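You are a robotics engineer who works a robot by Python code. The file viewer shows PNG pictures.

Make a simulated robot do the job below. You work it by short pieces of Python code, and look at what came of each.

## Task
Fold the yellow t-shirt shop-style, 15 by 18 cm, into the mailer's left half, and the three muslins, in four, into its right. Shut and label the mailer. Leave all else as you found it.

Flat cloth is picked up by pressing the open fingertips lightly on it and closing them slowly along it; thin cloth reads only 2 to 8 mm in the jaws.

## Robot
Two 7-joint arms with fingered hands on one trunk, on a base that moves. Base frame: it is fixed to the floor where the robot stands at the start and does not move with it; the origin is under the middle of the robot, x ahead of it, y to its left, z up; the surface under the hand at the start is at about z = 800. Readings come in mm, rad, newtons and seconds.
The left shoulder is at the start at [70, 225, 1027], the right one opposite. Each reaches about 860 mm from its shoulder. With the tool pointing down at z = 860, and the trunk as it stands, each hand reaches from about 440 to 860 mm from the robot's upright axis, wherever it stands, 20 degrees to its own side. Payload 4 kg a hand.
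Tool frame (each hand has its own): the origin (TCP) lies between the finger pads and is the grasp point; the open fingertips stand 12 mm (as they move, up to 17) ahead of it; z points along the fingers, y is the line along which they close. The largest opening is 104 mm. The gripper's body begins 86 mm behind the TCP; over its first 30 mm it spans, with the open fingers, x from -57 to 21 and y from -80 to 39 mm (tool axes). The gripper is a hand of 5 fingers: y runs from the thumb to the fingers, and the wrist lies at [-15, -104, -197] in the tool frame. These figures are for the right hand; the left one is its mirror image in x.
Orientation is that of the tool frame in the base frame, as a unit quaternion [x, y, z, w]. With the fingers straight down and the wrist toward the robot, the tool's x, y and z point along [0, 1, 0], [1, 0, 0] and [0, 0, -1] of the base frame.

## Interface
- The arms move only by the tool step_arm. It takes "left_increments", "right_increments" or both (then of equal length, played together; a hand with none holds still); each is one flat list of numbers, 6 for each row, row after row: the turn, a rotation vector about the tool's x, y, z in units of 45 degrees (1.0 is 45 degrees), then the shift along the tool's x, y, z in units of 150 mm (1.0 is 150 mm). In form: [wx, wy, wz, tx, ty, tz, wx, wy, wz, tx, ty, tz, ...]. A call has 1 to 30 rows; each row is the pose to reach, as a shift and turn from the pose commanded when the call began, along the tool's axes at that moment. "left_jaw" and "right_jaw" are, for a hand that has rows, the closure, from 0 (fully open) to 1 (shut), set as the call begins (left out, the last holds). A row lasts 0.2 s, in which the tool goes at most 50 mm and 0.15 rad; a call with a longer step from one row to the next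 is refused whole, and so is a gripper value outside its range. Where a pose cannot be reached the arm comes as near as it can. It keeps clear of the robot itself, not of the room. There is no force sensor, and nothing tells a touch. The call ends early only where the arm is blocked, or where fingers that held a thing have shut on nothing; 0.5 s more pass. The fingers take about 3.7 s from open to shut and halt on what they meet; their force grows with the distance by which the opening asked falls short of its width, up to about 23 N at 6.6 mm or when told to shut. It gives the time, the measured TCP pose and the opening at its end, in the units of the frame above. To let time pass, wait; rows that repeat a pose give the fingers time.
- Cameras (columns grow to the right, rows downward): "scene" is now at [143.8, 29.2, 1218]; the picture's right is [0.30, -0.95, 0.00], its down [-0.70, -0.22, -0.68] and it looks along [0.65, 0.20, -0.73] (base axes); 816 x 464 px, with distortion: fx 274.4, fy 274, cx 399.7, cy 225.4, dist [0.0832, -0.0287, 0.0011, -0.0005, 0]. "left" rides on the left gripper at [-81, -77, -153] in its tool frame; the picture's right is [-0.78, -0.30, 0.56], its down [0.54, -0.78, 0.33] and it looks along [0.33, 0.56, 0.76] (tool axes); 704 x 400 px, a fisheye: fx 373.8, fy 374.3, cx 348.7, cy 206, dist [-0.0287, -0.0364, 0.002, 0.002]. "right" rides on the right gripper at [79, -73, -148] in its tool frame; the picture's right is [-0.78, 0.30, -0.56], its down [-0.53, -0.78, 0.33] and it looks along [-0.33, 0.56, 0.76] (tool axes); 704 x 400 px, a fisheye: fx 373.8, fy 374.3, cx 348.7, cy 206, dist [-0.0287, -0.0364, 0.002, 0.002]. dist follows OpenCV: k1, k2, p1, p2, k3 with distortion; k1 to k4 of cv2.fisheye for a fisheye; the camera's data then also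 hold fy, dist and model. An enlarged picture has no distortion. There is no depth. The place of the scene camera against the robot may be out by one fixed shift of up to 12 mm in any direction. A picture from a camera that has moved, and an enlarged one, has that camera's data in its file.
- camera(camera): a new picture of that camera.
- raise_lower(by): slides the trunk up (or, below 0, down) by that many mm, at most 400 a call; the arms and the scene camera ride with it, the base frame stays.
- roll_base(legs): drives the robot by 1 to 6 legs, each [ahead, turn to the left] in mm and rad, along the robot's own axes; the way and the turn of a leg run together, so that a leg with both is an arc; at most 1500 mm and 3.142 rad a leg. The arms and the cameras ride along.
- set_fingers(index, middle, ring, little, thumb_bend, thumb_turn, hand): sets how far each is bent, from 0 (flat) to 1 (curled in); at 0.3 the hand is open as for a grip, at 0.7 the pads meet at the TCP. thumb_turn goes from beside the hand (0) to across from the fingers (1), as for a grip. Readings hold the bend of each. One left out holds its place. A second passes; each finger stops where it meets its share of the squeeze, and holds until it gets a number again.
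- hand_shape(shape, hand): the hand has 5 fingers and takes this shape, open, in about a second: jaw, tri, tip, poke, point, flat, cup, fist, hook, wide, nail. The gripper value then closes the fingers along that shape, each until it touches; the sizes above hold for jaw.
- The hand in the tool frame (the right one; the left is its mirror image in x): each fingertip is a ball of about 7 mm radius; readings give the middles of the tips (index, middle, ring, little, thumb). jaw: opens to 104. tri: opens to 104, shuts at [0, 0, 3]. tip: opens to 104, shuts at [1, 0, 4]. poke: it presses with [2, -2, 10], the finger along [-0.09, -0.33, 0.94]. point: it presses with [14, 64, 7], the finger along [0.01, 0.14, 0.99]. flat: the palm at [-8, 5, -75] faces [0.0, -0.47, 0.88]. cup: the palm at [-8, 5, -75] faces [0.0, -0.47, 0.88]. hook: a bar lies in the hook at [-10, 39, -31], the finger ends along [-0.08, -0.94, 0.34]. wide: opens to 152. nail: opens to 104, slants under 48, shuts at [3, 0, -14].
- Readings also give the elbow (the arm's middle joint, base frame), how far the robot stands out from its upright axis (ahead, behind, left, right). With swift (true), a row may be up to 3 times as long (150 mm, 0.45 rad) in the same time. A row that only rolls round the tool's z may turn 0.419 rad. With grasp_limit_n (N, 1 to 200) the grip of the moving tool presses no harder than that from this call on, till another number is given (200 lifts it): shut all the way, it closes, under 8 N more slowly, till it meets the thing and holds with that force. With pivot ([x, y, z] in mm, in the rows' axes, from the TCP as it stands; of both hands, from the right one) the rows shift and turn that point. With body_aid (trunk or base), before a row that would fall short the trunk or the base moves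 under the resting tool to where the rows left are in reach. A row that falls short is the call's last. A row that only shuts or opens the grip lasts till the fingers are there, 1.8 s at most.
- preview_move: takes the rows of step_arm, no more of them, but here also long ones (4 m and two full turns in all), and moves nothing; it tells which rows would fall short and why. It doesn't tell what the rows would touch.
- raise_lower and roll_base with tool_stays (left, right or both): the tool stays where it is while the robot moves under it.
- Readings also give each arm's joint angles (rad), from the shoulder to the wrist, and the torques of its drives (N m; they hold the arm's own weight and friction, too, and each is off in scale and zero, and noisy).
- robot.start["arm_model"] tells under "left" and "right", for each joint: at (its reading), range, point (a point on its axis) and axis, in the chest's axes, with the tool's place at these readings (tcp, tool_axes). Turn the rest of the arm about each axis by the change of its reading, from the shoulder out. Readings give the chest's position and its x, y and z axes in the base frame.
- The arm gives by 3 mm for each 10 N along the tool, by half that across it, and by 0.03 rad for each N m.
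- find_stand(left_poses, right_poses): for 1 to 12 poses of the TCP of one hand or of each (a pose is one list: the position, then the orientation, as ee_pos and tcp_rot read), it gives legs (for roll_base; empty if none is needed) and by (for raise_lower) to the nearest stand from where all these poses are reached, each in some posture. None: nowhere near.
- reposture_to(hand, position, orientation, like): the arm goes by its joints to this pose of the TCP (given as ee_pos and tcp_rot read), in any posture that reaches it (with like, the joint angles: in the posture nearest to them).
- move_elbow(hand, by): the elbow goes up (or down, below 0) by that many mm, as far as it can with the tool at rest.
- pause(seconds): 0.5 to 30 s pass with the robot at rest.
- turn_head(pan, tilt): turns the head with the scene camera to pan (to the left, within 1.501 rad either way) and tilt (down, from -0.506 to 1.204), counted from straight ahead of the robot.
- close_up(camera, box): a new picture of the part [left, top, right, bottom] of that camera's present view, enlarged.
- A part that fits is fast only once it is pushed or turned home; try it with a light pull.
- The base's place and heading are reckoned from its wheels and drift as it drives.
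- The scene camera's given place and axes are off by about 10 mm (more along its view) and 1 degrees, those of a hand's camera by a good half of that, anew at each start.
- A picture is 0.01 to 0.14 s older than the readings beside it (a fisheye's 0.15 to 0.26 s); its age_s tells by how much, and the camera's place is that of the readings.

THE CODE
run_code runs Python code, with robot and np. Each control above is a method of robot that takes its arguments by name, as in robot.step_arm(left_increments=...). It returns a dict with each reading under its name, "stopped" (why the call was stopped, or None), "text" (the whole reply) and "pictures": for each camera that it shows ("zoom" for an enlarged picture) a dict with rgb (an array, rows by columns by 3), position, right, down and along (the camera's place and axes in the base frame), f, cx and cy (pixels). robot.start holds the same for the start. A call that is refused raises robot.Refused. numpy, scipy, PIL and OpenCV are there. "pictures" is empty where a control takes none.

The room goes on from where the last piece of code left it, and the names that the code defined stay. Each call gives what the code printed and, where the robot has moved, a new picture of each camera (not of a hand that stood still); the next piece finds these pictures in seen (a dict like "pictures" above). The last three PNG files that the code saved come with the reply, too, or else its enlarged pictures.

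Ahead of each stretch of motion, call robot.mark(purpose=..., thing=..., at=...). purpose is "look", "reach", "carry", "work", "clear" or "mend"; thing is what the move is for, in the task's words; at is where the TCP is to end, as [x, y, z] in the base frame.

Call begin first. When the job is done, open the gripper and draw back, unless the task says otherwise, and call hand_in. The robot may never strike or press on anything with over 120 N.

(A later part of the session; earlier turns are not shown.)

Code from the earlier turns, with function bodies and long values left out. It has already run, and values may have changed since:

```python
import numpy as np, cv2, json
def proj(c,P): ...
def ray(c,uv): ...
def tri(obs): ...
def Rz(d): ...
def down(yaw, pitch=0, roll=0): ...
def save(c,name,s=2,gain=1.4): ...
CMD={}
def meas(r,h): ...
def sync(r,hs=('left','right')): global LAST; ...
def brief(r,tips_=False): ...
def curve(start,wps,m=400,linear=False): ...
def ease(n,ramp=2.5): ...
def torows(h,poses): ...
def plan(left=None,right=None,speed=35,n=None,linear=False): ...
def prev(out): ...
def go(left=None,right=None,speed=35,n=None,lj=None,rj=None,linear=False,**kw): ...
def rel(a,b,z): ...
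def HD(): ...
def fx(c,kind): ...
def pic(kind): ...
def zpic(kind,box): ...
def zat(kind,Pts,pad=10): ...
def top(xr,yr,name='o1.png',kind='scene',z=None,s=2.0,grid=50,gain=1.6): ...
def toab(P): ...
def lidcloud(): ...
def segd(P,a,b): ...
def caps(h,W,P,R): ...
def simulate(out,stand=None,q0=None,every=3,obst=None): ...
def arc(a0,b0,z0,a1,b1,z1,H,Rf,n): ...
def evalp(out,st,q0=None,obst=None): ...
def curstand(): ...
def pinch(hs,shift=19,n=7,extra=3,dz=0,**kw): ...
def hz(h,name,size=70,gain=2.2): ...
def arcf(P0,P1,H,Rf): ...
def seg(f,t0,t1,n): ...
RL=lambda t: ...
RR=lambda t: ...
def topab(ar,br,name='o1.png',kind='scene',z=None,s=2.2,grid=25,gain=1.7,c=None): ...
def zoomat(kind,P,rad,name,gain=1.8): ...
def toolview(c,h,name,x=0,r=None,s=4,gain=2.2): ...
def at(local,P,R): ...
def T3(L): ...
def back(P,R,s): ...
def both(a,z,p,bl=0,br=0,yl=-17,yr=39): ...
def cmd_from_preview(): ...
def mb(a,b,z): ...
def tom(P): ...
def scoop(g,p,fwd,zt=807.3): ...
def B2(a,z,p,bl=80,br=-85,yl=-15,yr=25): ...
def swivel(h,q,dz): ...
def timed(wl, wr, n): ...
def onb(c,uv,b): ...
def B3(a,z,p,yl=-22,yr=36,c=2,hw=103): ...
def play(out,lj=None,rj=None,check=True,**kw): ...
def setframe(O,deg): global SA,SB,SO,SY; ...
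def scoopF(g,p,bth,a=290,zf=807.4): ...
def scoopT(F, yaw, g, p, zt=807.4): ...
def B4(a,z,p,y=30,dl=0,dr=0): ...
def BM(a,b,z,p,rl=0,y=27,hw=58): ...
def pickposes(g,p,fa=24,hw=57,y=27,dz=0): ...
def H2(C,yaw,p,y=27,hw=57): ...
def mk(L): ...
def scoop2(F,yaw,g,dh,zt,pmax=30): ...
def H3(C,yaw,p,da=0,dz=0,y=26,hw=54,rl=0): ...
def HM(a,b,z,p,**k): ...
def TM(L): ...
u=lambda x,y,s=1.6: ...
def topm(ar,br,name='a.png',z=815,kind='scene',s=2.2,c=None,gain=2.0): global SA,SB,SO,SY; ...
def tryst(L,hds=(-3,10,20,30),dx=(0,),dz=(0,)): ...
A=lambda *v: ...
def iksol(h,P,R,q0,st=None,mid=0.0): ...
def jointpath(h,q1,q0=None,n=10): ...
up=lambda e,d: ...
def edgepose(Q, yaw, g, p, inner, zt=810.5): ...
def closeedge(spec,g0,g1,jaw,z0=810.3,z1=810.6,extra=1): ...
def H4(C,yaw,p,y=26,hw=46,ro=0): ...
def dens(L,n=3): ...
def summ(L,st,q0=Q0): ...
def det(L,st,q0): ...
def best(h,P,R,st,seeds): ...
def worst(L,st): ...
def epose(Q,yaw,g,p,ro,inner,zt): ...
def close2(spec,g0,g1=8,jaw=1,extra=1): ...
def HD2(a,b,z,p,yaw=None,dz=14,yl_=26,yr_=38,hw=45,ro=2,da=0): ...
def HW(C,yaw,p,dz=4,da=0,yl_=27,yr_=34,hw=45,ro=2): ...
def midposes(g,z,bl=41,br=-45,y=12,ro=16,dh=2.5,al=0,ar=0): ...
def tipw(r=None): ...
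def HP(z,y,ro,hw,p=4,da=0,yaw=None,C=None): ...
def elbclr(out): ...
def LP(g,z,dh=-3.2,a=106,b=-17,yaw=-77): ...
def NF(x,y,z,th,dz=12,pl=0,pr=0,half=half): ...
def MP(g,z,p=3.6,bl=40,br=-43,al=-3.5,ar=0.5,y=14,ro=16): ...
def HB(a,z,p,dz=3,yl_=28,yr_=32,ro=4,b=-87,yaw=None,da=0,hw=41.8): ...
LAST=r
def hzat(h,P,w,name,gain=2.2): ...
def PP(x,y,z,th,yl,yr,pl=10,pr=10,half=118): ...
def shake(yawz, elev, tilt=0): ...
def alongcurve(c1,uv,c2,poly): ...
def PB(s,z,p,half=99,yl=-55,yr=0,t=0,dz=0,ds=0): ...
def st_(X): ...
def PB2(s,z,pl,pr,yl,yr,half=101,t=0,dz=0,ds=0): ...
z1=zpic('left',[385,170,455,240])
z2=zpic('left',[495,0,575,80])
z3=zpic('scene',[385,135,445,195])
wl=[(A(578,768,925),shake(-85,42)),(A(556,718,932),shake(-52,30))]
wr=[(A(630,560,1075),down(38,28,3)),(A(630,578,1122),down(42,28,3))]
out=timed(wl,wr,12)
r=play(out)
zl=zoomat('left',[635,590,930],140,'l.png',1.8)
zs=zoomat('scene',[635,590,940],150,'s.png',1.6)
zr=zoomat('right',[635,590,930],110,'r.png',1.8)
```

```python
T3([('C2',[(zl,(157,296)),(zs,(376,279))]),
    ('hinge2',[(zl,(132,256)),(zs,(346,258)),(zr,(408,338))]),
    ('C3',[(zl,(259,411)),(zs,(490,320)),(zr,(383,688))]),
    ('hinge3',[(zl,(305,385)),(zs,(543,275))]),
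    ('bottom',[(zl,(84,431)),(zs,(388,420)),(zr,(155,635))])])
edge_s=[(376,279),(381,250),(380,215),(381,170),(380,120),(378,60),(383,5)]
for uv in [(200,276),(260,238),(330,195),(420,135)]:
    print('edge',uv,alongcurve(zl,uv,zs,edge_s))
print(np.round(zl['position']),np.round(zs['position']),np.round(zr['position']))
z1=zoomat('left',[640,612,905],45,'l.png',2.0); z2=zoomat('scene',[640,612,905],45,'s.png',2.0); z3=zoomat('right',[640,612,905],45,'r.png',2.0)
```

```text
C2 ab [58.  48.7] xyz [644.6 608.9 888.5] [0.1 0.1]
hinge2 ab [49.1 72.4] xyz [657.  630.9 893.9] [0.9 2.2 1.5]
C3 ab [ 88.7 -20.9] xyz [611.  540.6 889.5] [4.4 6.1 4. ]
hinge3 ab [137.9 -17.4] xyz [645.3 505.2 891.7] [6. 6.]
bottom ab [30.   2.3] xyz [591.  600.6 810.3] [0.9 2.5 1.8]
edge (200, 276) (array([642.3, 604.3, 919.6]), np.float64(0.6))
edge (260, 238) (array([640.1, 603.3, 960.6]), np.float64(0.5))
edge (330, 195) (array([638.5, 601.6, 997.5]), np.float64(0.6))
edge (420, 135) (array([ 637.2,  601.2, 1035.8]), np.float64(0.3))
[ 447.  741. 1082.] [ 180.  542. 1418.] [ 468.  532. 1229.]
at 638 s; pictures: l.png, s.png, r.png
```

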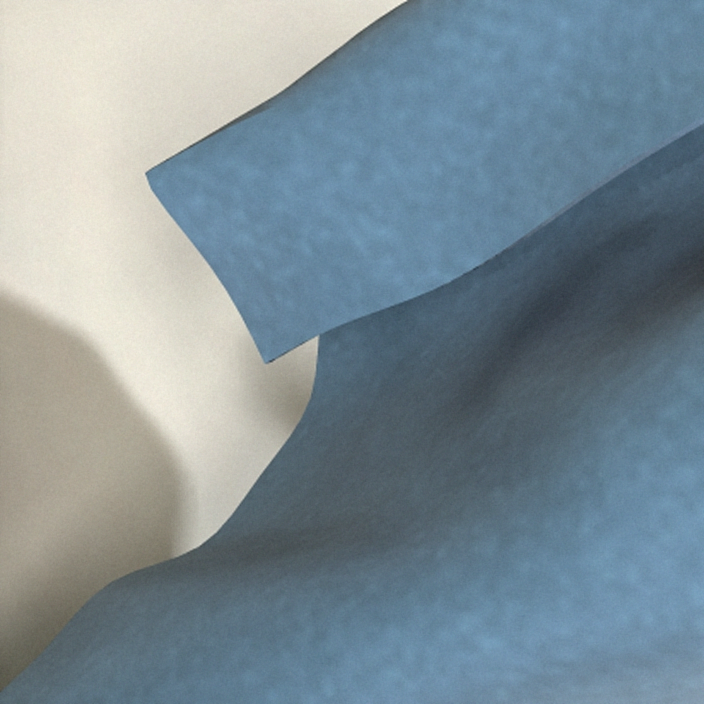

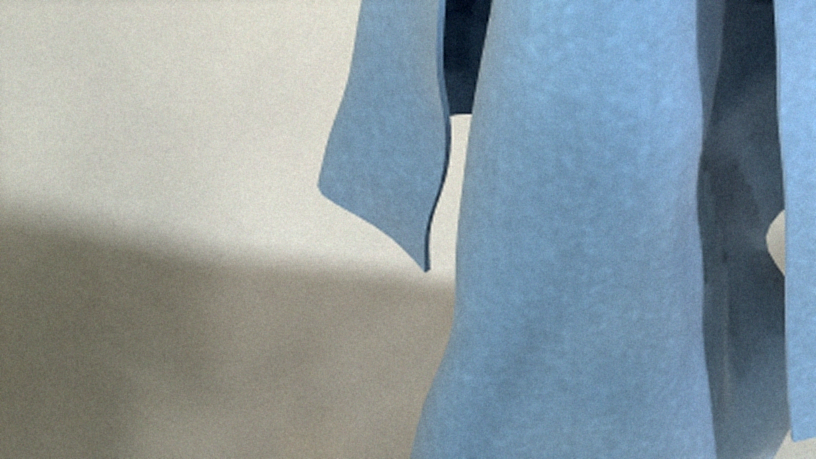

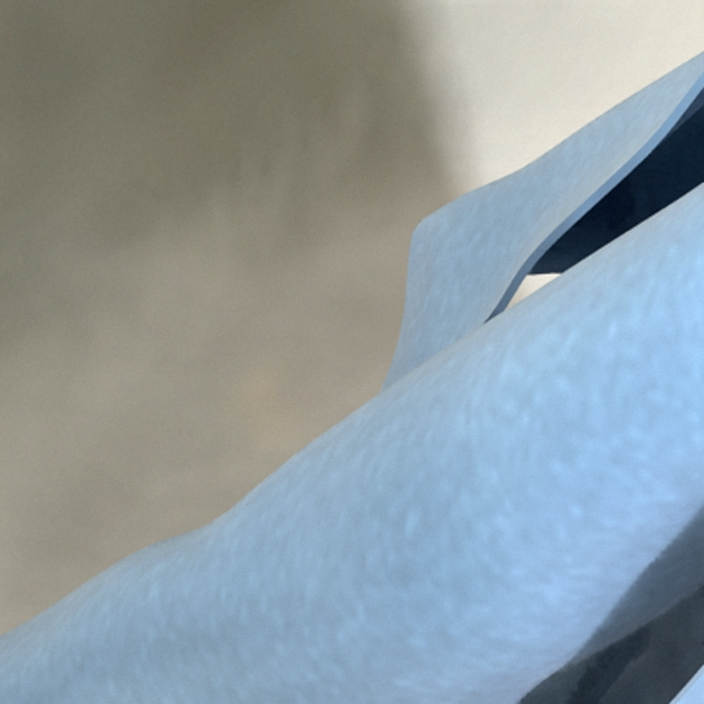

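```python
def shakeR(yawz,elev,tilt=0):
    return np.diag([1.,-1,1])@shake(-yawz,elev,tilt)@np.diag([-1.,1,1])
for X,Y,yw in [(665,575,-3),(680,560,-3),(680,590,0),(660,590,0)]:
    c3=A(X,Y,919)+Rz(yw-42)@A(-19,-38,0)
    Rl=shake(-45,24); tgt=c3+A(0,0,14)+Rl[:,2]*14
    wl=[(tgt-Rl[:,2]*105,Rl)]; wr=[(A(X,Y,1152),down(yw,28,3))]
    out=timed(wl,wr,12); e=evalp(out,curstand()); 
    out2={'left':[(tgt,Rl)],'right':[wr[0]]}
    print(X,Y,yw,c3.round(),e[:2],np.round(e[2]['left'],2),np.round(e[2]['right'],2)); print('   ',evalp(out2,curstand(),q0=e[2])[:2])
```

```text
665 575 -3 [625. 562. 919.] ({'left': [0, (0.3, 4), (197, 'cam-cab')], 'right': [0, (0.33, 6), (138, 'fore-lid')]}, (111, 'cam-wrist')) [-0.06  0.24 -0.42  2.2  -0.33 -0.91  1.82] [ 1.23  0.1  -1.07  1.71  0.13 -1.68  1.13]
    ({'left': [0, (0.44, 2), (181, 'fing-lid')], 'right': [0, (0.33, 6), (161, 'fore-lid')]}, (107, 'cam-wrist'))
680 560 -3 [640. 547. 919.] ({'left': [0, (0.33, 4), (197, 'wrist-cab')], 'right': [0, (0.38, 6), (138, 'fore-lid')]}, (111, 'cam-wrist')) [-0.    0.2  -0.45  2.15 -0.36 -0.92  1.83] [ 1.23  0.13 -1.04  1.7   0.14 -1.63  1.1 ]
    ({'left': [0, (0.41, 2), (166, 'fing-lid')], 'right': [0, (0.38, 6), (156, 'fore-lid')]}, (107, 'cam-wrist'))
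680 590 0 [640. 574. 919.] ({'left': [0, (0.33, 4), (197, 'cam-cab')], 'right': [0, (0.42, 6), (138, 'fore-lid')]}, (114, 'cam-cam')) [-0.01  0.29 -0.41  2.17 -0.28 -0.91  1.85] [ 1.24  0.08 -1.06  1.64  0.15 -1.59  1.09]
    ({'left': [0, (0.48, 2), (194, 'fing-lid')], 'right': [0, (0.42, 6), (158, 'fore-lid')]}, (107, 'cam-wrist'))
660 590 0 [620. 574. 919.] ({'left': [0, (0.29, 4), (197, 'cam-cab')], 'right': [0, (0.36, 6), (138, 'fore-lid')]}, (114, 'cam-cam')) [-0.08  0.27 -0.4   2.22 -0.3  -0.9   1.82] [ 1.23  0.08 -1.07  1.72  0.15 -1.65  1.12]
    ({'left': [0, (0.47, 2), (194, 'fing-lid')], 'right': [0, (0.36, 6), (162, 'fore-lid')]}, (107, 'cam-wrist'))
at 638 s; pictures: none, as the robot has not moved
```

```python
X,Y,yw=675,595,0
c3=A(X,Y,922)+Rz(yw-42)@A(-19,-38,0)
Rl=shake(-45,24); tgt=c3+A(0,0,14)+Rl[:,2]*14
out=timed([(tgt-Rl[:,2]*115,Rl)],[(A(X,Y,1156),down(yw,28,3))],12)
robot.mark(purpose='reach',thing='blue muslin: its free corner, with the left hand',at=[float(v) for v in (tgt-Rl[:,2]*115).round()])
r=play(out,lj=0.76); brief(r)
zl=zoomat('left',[655,590,930],100,'l.png',1.8); zs=zoomat('scene',[660,590,940],130,'s.png',1.6); zr=zoomat('right',[655,590,930],90,'r.png',1.8)
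```

```text
t=640.6 stopped=None base=[41.6, 528.2, -0.004] chest z=1236.3
 left: [570.8 644.9 976.5] err [ 0.6  0.2 -0.6] rot err 0.2 w=24.8 q=[-0.02  0.37 -0.42  2.22 -0.27 -0.93  1.91] elbow=[128.0, 865.0, 926.0]
 right: [ 675.4  594.5 1155.9] err [ 0.4 -0.5 -0.1] rot err 0.1 w=0.0 q=[ 1.21  0.04 -1.01  1.64  0.1  -1.62  1.04] elbow=[425.0, 307.0, 1129.0]
  >> left joints allow a turn about the tool's z of: [5.585, -1.92] | right joints allow a turn about the tool's z of: [0.873, -2.793]
t=640.6 stopped=None base=[41.6, 528.2, -0.004] chest z=1236.3
 left: [570.8 644.9 976.5] err [ 0.6  0.2 -0.6] rot err 0.2 w=24.8 q=[-0.02  0.37 -0.42  2.22 -0.27 -0.93  1.91] elbow=[128.0, 865.0, 926.0]
 right: [ 675.4  594.5 1155.9] err [ 0.4 -0.5 -0.1] rot err 0.1 w=0.0 q=[ 1.21  0.04 -1.01  1.64  0.1  -1.62  1.04] elbow=[425.0, 307.0, 1129.0]
  >> left joints allow a turn about the tool's z of: [5.585, -1.92] | right joints allow a turn about the tool's z of: [0.873, -2.793]
at 643 s; pictures: scene, right, left, l.png, s.png, r.png
```

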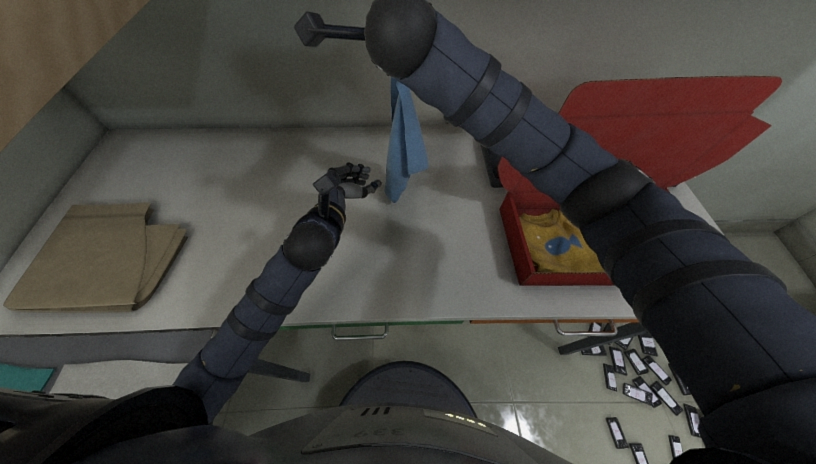

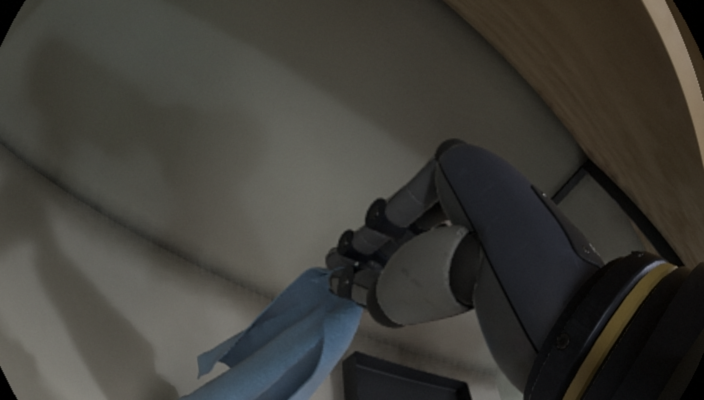

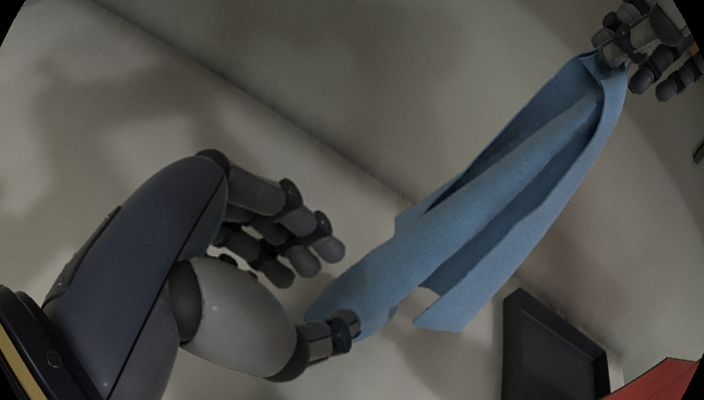

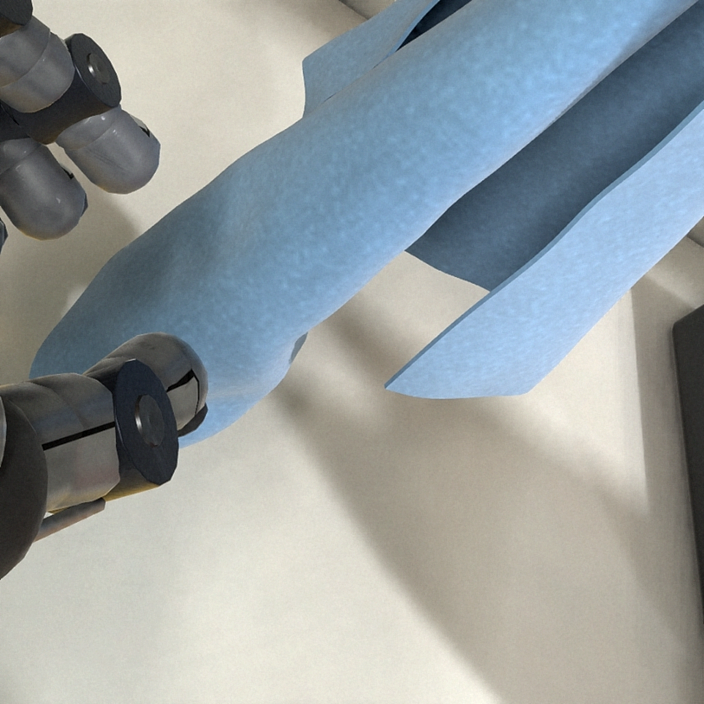

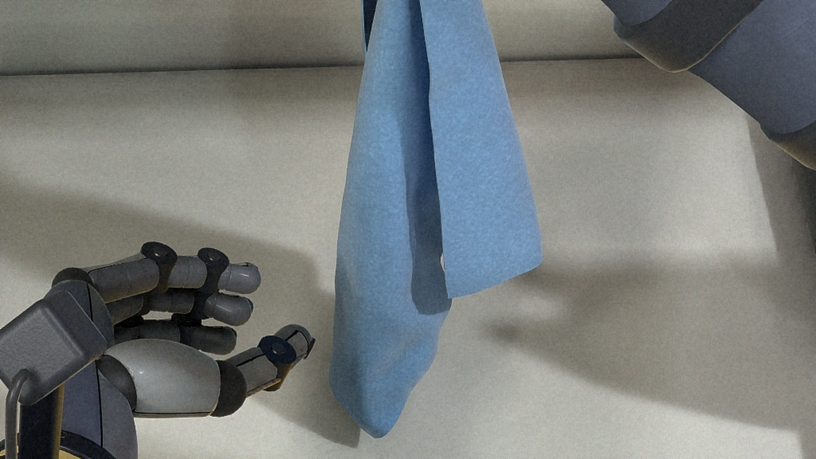

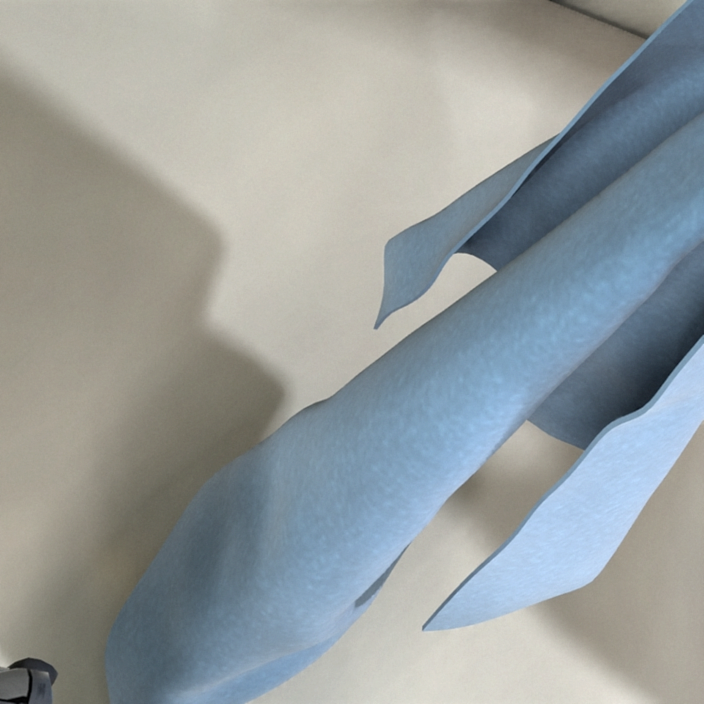

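```python
Pl,Rl=meas(LAST,'left')
def TT(L,h='left'):
    P,R=meas(LAST,h); o={}
    for nm,ob in L:
        X,e=tri(ob); o[nm]=X; print(nm,'xyz',X.round(1),'tool',(R.T@(X-P)).round(1),np.round(e,1))
    return o
o=TT([('C3',[(zl,(386,387)),(zs,(449,298)),(zr,(423,630))]),
      ('C3lr',[(zl,(386,387)),(zr,(423,630))]),
      ('C3ls',[(zl,(386,387)),(zs,(449,298))]),
      ('hinge',[(zl,(526,394)),(zs,(542,264)),(zr,(592,582))]),
      ('thumbtip',[(zl,(172,368)),(zs,(295,342))]),
      ('indextip',[(zl,(122,156)),(zs,(243,277))])])
print(LAST['left_fingertips'] if 'left_fingertips' in LAST else [k for k in LAST if 'left' in k])
es=[(449,298),(442,262),(439,215),(433,150),(428,90),(422,10)]
for uv in [(440,335),(495,290),(545,250),(600,195)]:
    X,d=alongcurve(zl,uv,zs,es); print(uv,X,(Rl.T@(X-Pl)).round(1),d)
```

```text
C3 xyz [639.3 566.8 921.8] tool [  8.   -6.6 117. ] [1.7 0.4 2.1]
C3lr xyz [638.7 567.3 922.5] tool [  7.6  -6.6 116. ] [1.9 1.9]
C3ls xyz [636.9 566.3 924.3] tool [  6.2  -8.7 114.7] [0.2 0.2]
hinge xyz [663.7 524.3 923.2] tool [-12.5 -19.3 159.6] [3.7 3.  3. ]
thumbtip xyz [562.  628.7 973.5] tool [  0.7 -17.7   6. ] [0.8 0.8]
indextip xyz [589.1 654.9 980.3] tool [-6.  20.   3.8] [1.2 1.2]
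[[-5.4, 20.2, 3.4], [10.8, 20.0, 4.0], [27.5, 19.9, 0.4], [43.3, 22.2, -12.1], [0.0, -20.5, 3.0]]
(440, 335) [635.9 569.6 948.9] [-15.   -7.1 101.9] 0.3
(495, 290) [635.4 570.9 969.2] [-33.1  -6.6  92.5] 0.2
(545, 250) [634.9 572.  985.9] [-47.9  -6.2  84.7] 0.4
(600, 195) [ 636.7  573.7 1003.2] [-63.7  -3.8  77.8] 0.5
at 643 s; pictures: none, as the robot has not moved
```

```python
Rl=shake(-48,24); pin=A(644.5,555.2,940); tgt=pin-Rl[:,2]*3.5
robot.mark(purpose='reach',thing='blue muslin: its free corner, with the left hand',at=[float(v) for v in tgt.round()])
r=go(left=[(tgt-Rl[:,2]*45-Rl[:,1]*3,Rl),(tgt,Rl)],n=9,lj=0.78)
zl=hz('left','l.png',70,1.8); zs=zoomat('scene',pin,60,'s.png',1.6); zr=zoomat('right',pin,50,'r.png',1.8)
```

```text
t=645.3 stopped=None base=[41.6, 528.2, -0.004] chest z=1236.1
 left: [642.7 557.8 941.3] err [ 0.3  0.2 -0.1] rot err 0.4 w=24.5 q=[ 0.24  0.22 -0.61  1.85 -0.38 -0.85  2.02] elbow=[206.0, 813.0, 924.0]
 right: [ 675.4  594.9 1155.9] err [ 0.4 -0.1 -0.1] rot err 0.3 w=0.0 q=[ 1.21  0.04 -1.01  1.64  0.1  -1.62  1.04] elbow=[425.0, 307.0, 1129.0]
  >> left joints allow a turn about the tool's z of: [5.585, -1.047]
at 647 s; pictures: scene, left, l.png, s.png, r.png
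```

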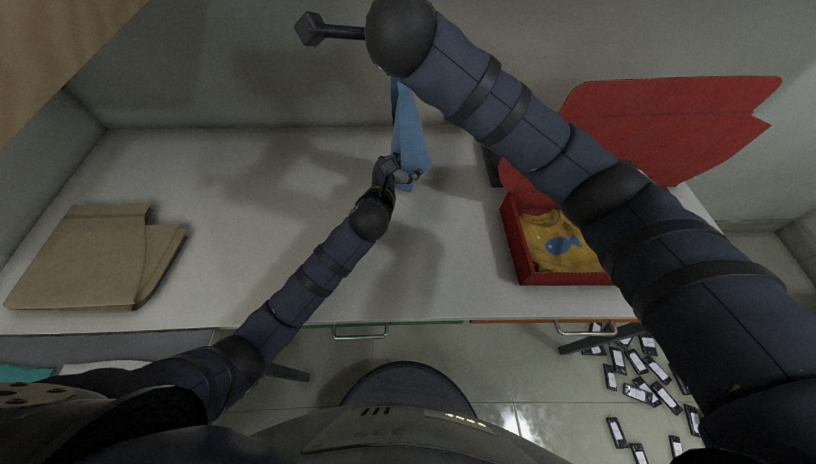

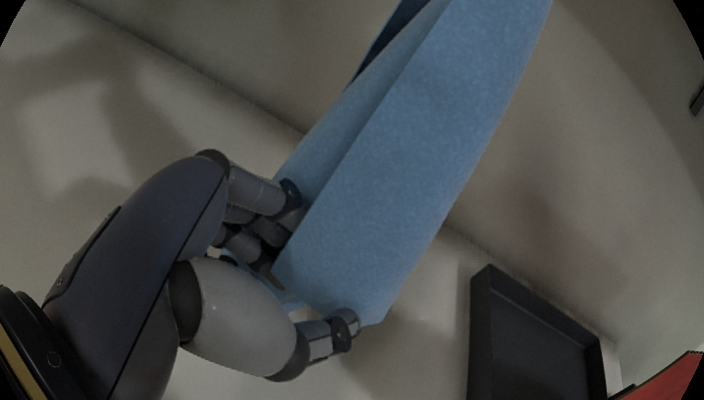

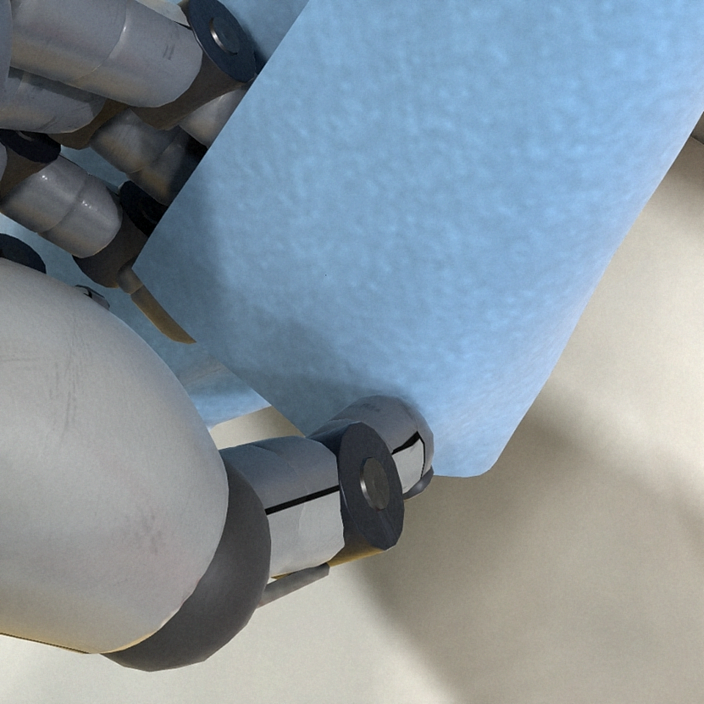

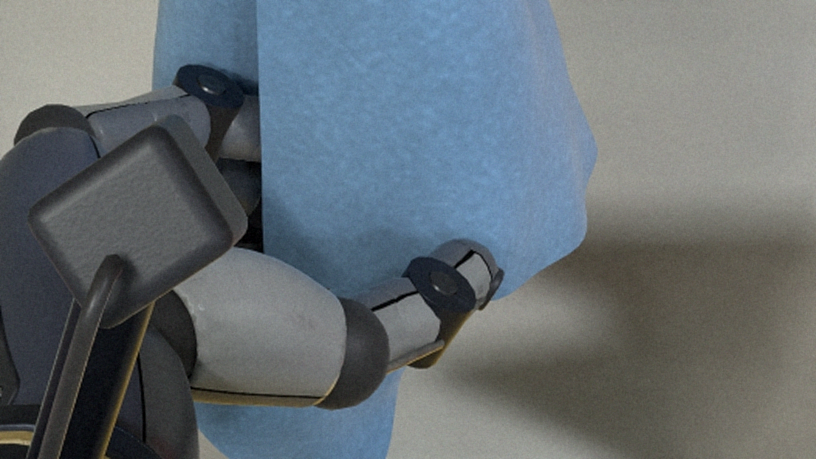

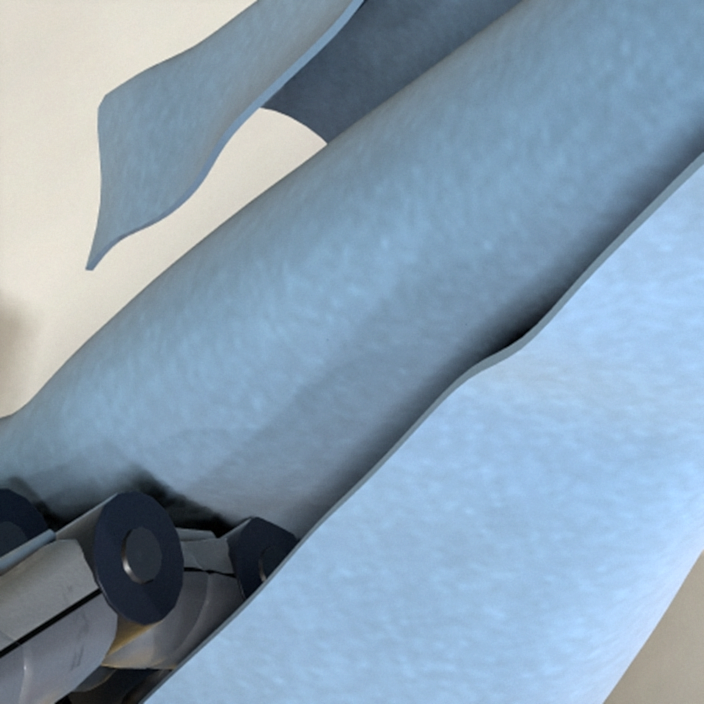

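```python
Pl,Rl=meas(LAST,'left')
es=[(266,330),(263,250),(261,150),(257,0)]
for uv in [(133,266),(175,200),(220,128),(300,10)]:
    v=ray(zl,uv)[0]; p=np.array(zl['position']); best=None
    pts=np.concatenate([np.linspace(a,b,100) for a,b in zip(np.array(es[:-1],float),np.array(es[1:],float))])
    for t in np.arange(100,260,.5):
        d=np.linalg.norm(pts-proj(zs,p+v*t),axis=1).min()
        if best is None or d<best[0]: best=(d,p+v*t)
    print(uv,(Rl.T@(best[1]-Pl)).round(1),round(best[0],1))
def onplane(c,uv,h,y=0):
    P,R=meas(LAST,h); v=R.T@ray(c,uv)[0]; p=R.T@(np.array(c['position'])-P); return p+v*(y-p[1])/v[1]
for uv in [(133,266),(200,345),(300,432)]: print(uv,[onplane(zl,uv,'left',y).round(1) for y in (-5,0,5)])
```

```text
(133, 266) [60.4 51.2 25. ] 10.6
(175, 200) [47.3 61.5 27.8] 8.6
(220, 128) [32.2 72.5 30.1] 8.1
(300, 10) [ 4.4 88.7 32.5] 2.0
(133, 266) [array([ -6.5,  -5. , -53.9]), array([ -0.6,   0. , -46.9]), array([  5.4,   5. , -39.9])]
(200, 345) [array([  5.9,  -5. , -28.9]), array([ 12.7,   0. , -20. ]), array([ 19.6,   5. , -11.2])]
(300, 432) [array([24.3, -5. , 16.6]), array([32.5,  0. , 28.8]), array([40.8,  5. , 41. ])]
at 647 s; pictures: none, as the robot has not moved
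```

```python
er=np.array([(60,795),(145,704),(300,540),(470,378),(535,335),(704,155)],float)
pts=np.concatenate([np.linspace(a,b,100) for a,b in zip(er[:-1],er[1:])])
for c,uvs,rng in [(zl,[(133,266),(175,200),(220,128),(300,10)],(100,260)),(zs,[(263,250),(261,150),(257,0)],(550,760))]:
  for uv in uvs:
    v=ray(c,uv)[0]; p=np.array(c['position']); best=None
    for t in np.arange(*rng,.5):
        d=np.linalg.norm(pts-proj(zr,p+v*t),axis=1).min()
        if best is None or d<best[0]: best=(d,p+v*t)
    print(uv,best[1].round(1),(Rl.T@(best[1]-Pl)).round(1),round(best[0],1))
z3=zoomat('right',A(640,562,925),40,'r.png',1.8)
```

```text
(133, 266) [645.7 591.2 919.7] [ 28.8  24.7 -12.2] 44.9
(175, 200) [639.8 591.2 946.6] [  5.9  20.1 -26.7] 0.1
(220, 128) [640.3 591.6 964.3] [-10.4  20.7 -33.7] 0.1
(300, 10) [642.  591.5 989.1] [-33.5  21.8 -42.6] 0.4
(263, 250) [645.6 587.3 929.1] [ 19.1  21.9 -13.4] 0.4
(261, 150) [647.2 587.6 958.1] [ -7.8  23.2 -24.3] 0.5
(257, 0) [648.6 588.1 998.6] [-45.1  24.4 -40.1] 0.7
at 647 s; pictures: r.png
```

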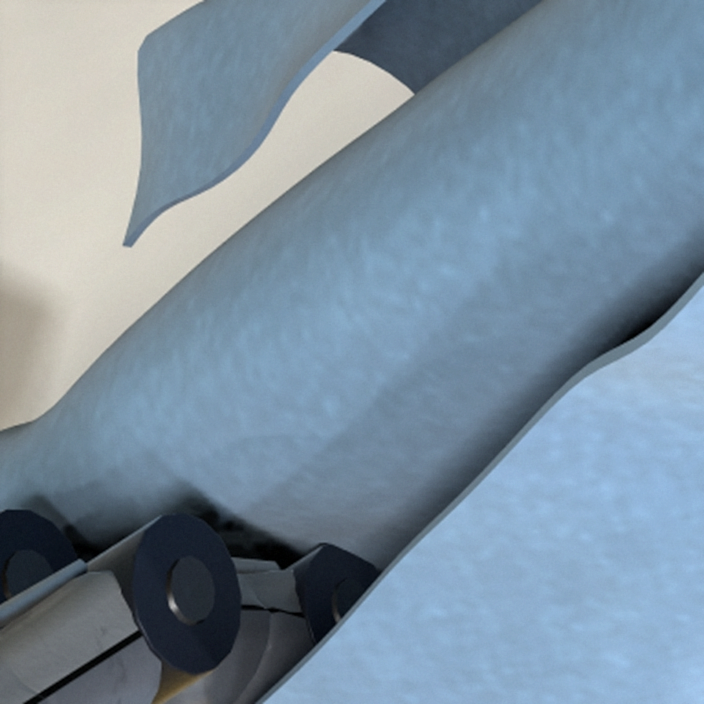

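```python
Pc,Rc=CMD['left']
r=go(left=[(Pc-Rc[:,2]*10+A(0,0,-4)-Rc[:,1]*2,Rc)],n=3,lj=0.87)
zl=hz('left','l.png',70,1.8); zs=zoomat('scene',A(638,565,935),50,'s.png',1.6); zr=zoomat('right',A(638,565,935),50,'r.png',1.8)
```

```text
t=648.1 stopped=None base=[41.6, 528.2, -0.004] chest z=1236.1
 left: [635.3 562.7 941. ] err [ 0.5 -0.3 -0.5] rot err 0.4 w=14.7 q=[ 0.21  0.23 -0.61  1.88 -0.38 -0.85  2.02] elbow=[199.0, 818.0, 923.0]
 right: [ 675.5  594.6 1155.7] err [ 0.5 -0.4 -0.3] rot err 0.3 w=0.0 q=[ 1.21  0.04 -1.01  1.64  0.1  -1.62  1.04] elbow=[425.0, 307.0, 1129.0]
  >> left joints allow a turn about the tool's z of: [5.585, -1.047]
at 650 s; pictures: scene, left, l.png, s.png, r.png
```

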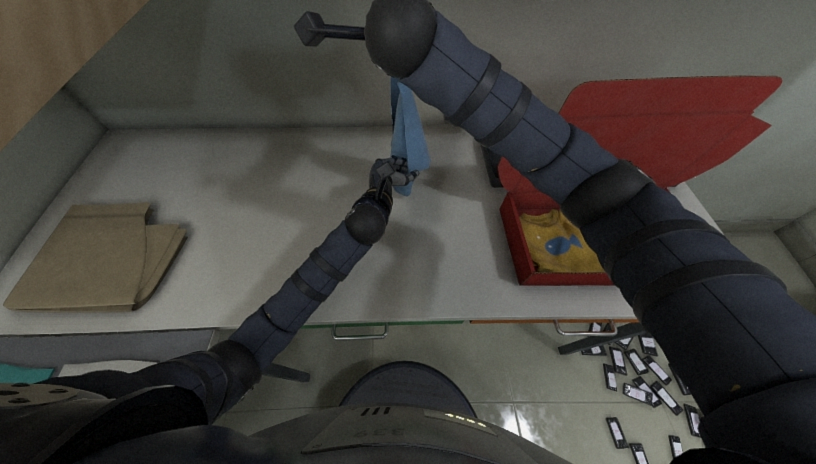

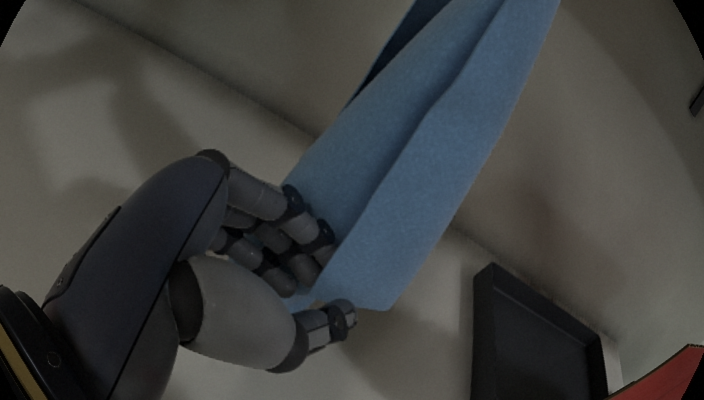

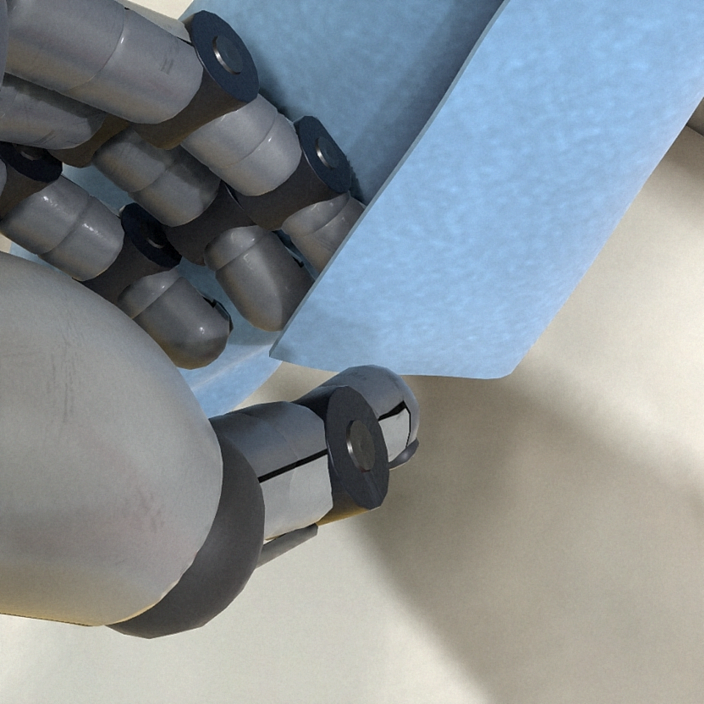

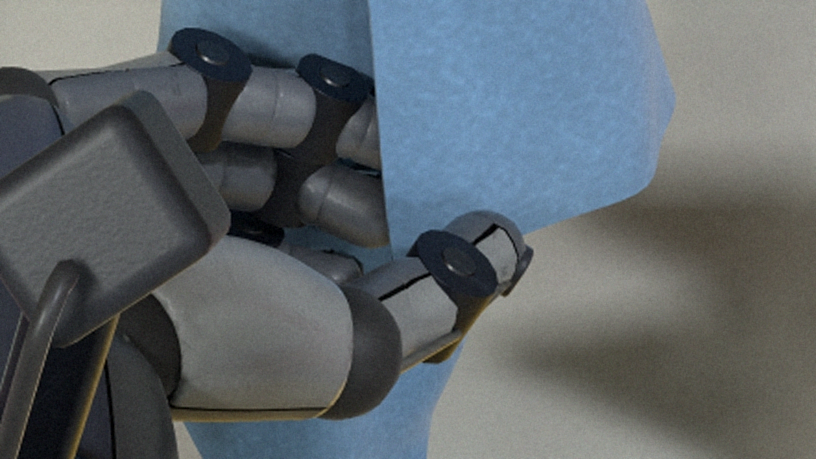

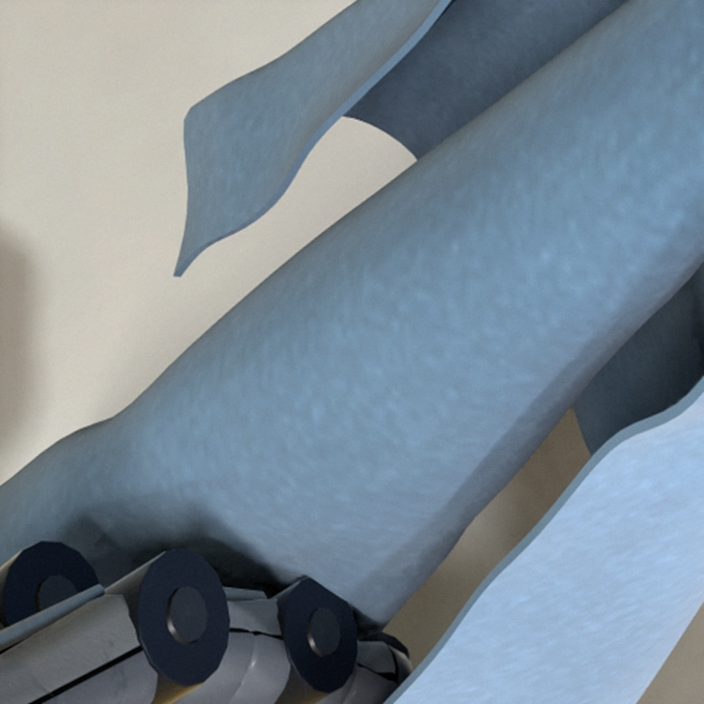

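```python
Pl,Rl=meas(LAST,'left')
def edge3(c,uvs,c2,poly,rng,h):
    P,R=meas(LAST,h); poly=np.array(poly,float); pts=np.concatenate([np.linspace(a,b,100) for a,b in zip(poly[:-1],poly[1:])])
    for uv in uvs:
        v=ray(c,uv)[0]; p=np.array(c['position']); best=None
        for t in np.arange(*rng,.5):
            d=np.linalg.norm(pts-proj(c2,p+v*t),axis=1).min()
            if best is None or d<best[0]: best=(d,p+v*t)
        print(uv,best[1].round(1),'tool',(R.T@(best[1]-P)).round(1),round(best[0],1))
edge3(zl,[(270,355),(330,268),(400,165),(500,10)],zr,[(250,860),(390,704),(480,590),(590,460),(625,432),(704,378)],(100,260),'left')
for uv in [(270,355),(400,372),(510,377)]: print(uv,[onplane(zl,uv,'left',y).round(1) for y in (-10,-5,0,5)])
```

```text
(270, 355) [643.4 566.5 914.5] tool [23.2  8.7 13. ] 0.7
(330, 268) [643.8 568.7 941.6] tool [-1.1 10.3  0.8] 0.4
(400, 165) [643.9 571.  968.8] tool [-25.3  11.7 -11.7] 0.2
(500, 10) [ 645.1  574.2 1000.6] tool [-53.8  14.7 -25.9] 0.6
(270, 355) [array([ -2., -10., -24.]), array([  4.7,  -5. , -14.1]), array([11.5,  0. , -4.2]), array([18.2,  5. ,  5.7])]
(400, 372) [array([ -5.2, -10. ,   4.7]), array([ 1.3, -5. , 16.9]), array([ 7.8,  0. , 29.1]), array([14.2,  5. , 41.2])]
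(510, 377) [array([-11.1, -10. ,  31.5]), array([-5.1, -5. , 45.8]), array([ 0.9,  0. , 60.1]), array([ 7. ,  5. , 74.4])]
at 650 s; pictures: none, as the robot has not moved
```

```python
Pc,Rc=CMD['left']
r=go(left=[(Pc+Rc[:,2]*7+A(0,0,6),Rc)],n=2)
zl=hz('left','l.png',70,1.8); zs=zoomat('scene',A(638,565,935),50,'s.png',1.6)
Pl,Rl=meas(LAST,'left')
print([proj(zl,Pl+Rl@np.array(t)).round() for t in ([-5,14,4],[11,14,4],[0,-14,3],[0,0,3.5])])
```

```text
t=650.5 stopped=None base=[41.6, 528.2, -0.004] chest z=1236.1
 left: [639.  558.2 944.3] err [-0.  -0.1 -0.3] rot err 0.3 w=14.0 q=[ 0.23  0.22 -0.61  1.87 -0.38 -0.86  2.01] elbow=[204.0, 813.0, 924.0]
 right: [ 675.4  594.7 1155.8] err [ 0.4 -0.3 -0.2] rot err 0.3 w=0.0 q=[ 1.21  0.04 -1.01  1.64  0.1  -1.62  1.04] elbow=[425.0, 307.0, 1129.0]
  >> left joints allow a turn about the tool's z of: [5.585, -1.047]
[array([352., 240.]), array([281., 286.]), array([375., 409.]), array([351., 328.])]
at 652 s; pictures: scene, left, l.png, s.png
```

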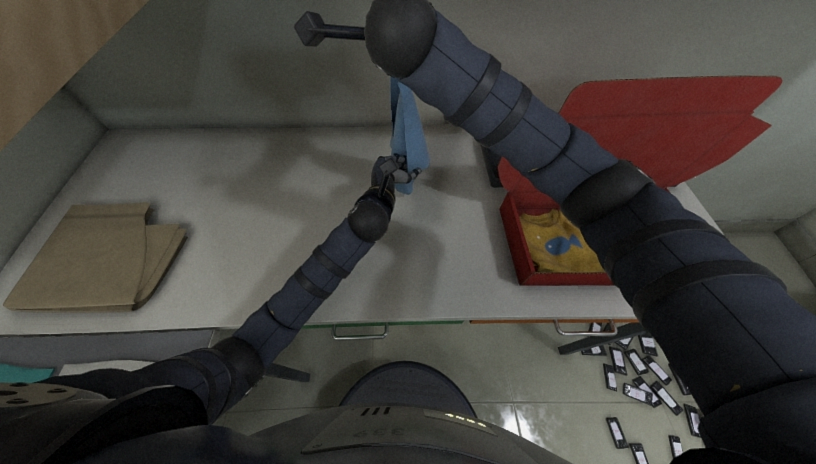

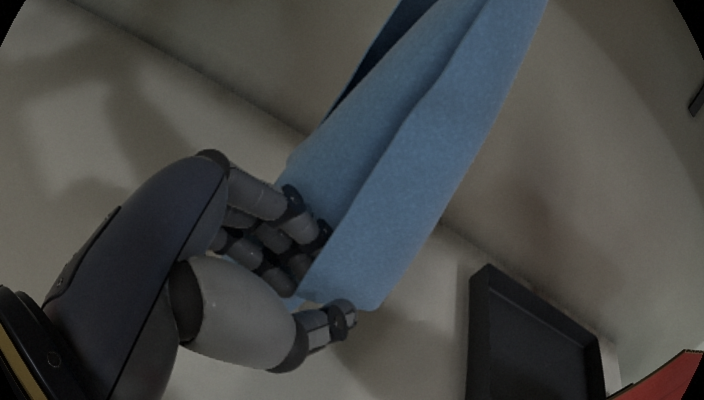

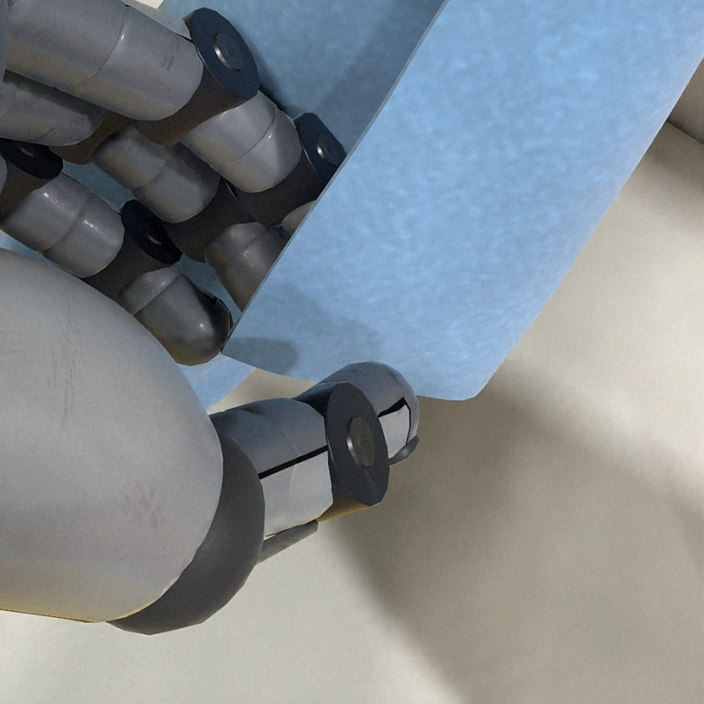

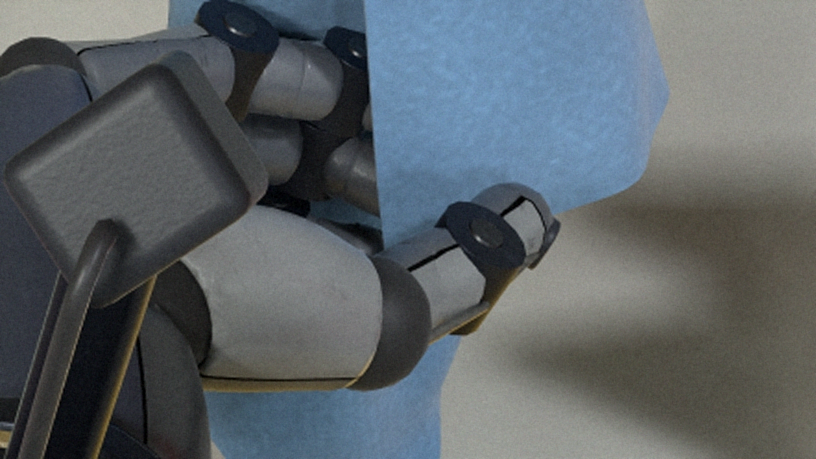

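```python
robot.mark(purpose='reach',thing='blue muslin: pinch its free corner',at=[639,558,944])
r=play({'left':[CMD['left']]*3},lj=1.0,check=False)
print(LAST['left_fingertips'] if 'left_fingertips' in LAST else [ (k,v) for k,v in LAST.items() if 'tip' in k])
zl=hz('left','l.png',70,1.8)
wl=[(A(625,612,975),shake(-80,42)),(A(612,668,1050),down(-27,20,-25)),(A(610,640,1145),down(-27,30,-5))]
wr=[(A(658,535,1135),down(18,28,3)),(A(628,490,1075),down(35,28,8)),(A(605,505,990),down(40,25,20))]
out=timed(wl,wr,22); e=evalp(out,curstand()); print(e); print(prev(out)[:200])
print([round(np.linalg.norm(a[0]-b[0])) for a,b in zip(out['left'],out['right'])])
```

```text
t=653.0 stopped=None base=[41.6, 528.2, -0.004] chest z=1236.1
 left: [639.3 558.3 944.3] err [ 0.3  0.  -0.3] rot err 0.4 w=0.0 q=[ 0.23  0.22 -0.61  1.87 -0.37 -0.86  2.01] elbow=[204.0, 813.0, 924.0]
 right: [ 675.4  594.7 1155.8] err [ 0.4 -0.3 -0.2] rot err 0.3 w=0.0 q=[ 1.21  0.04 -1.01  1.64  0.1  -1.62  1.04] elbow=[425.0, 307.0, 1129.0]
  >> left joints allow a turn about the tool's z of: [5.585, -1.047]
[[-8.3, 5.6, 5.4], [11.0, -0.8, 2.9], [28.7, 0.1, 0.3], [41.9, 2.1, -12.0], [-0.6, -7.4, 3.0]]
({'left': [0, (0.38, 4), (-5, 'fore-cab')], 'right': [0, (0.4, 6), (26, 'wrist-lid')]}, (86, 'cam-cam'), {'left': array([ 1.09 ,  0.913, -0.903,  2.138,  0.815, -0.955,  0.738]), 'right': array([ 0.879,  0.701, -1.037,  1.779,  1.253, -0.587,  0.157])})
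every row is in reach
left fingertips at the last pose, as now bent (base frame): [[612.0, 629.0, 1144.0], [615.0, 649.0, 1141.0], [624.0, 664.0, 1142.0], [627.0, 680.0, 1153.0], [605.0, 640.0, 1138.0
[216, 212, 206, 200, 194, 189, 185, 181, 179, 178, 178, 180, 182, 183, 184, 182, 178, 174, 175, 187, 200, 206]
at 655 s; pictures: scene, left, l.png
```

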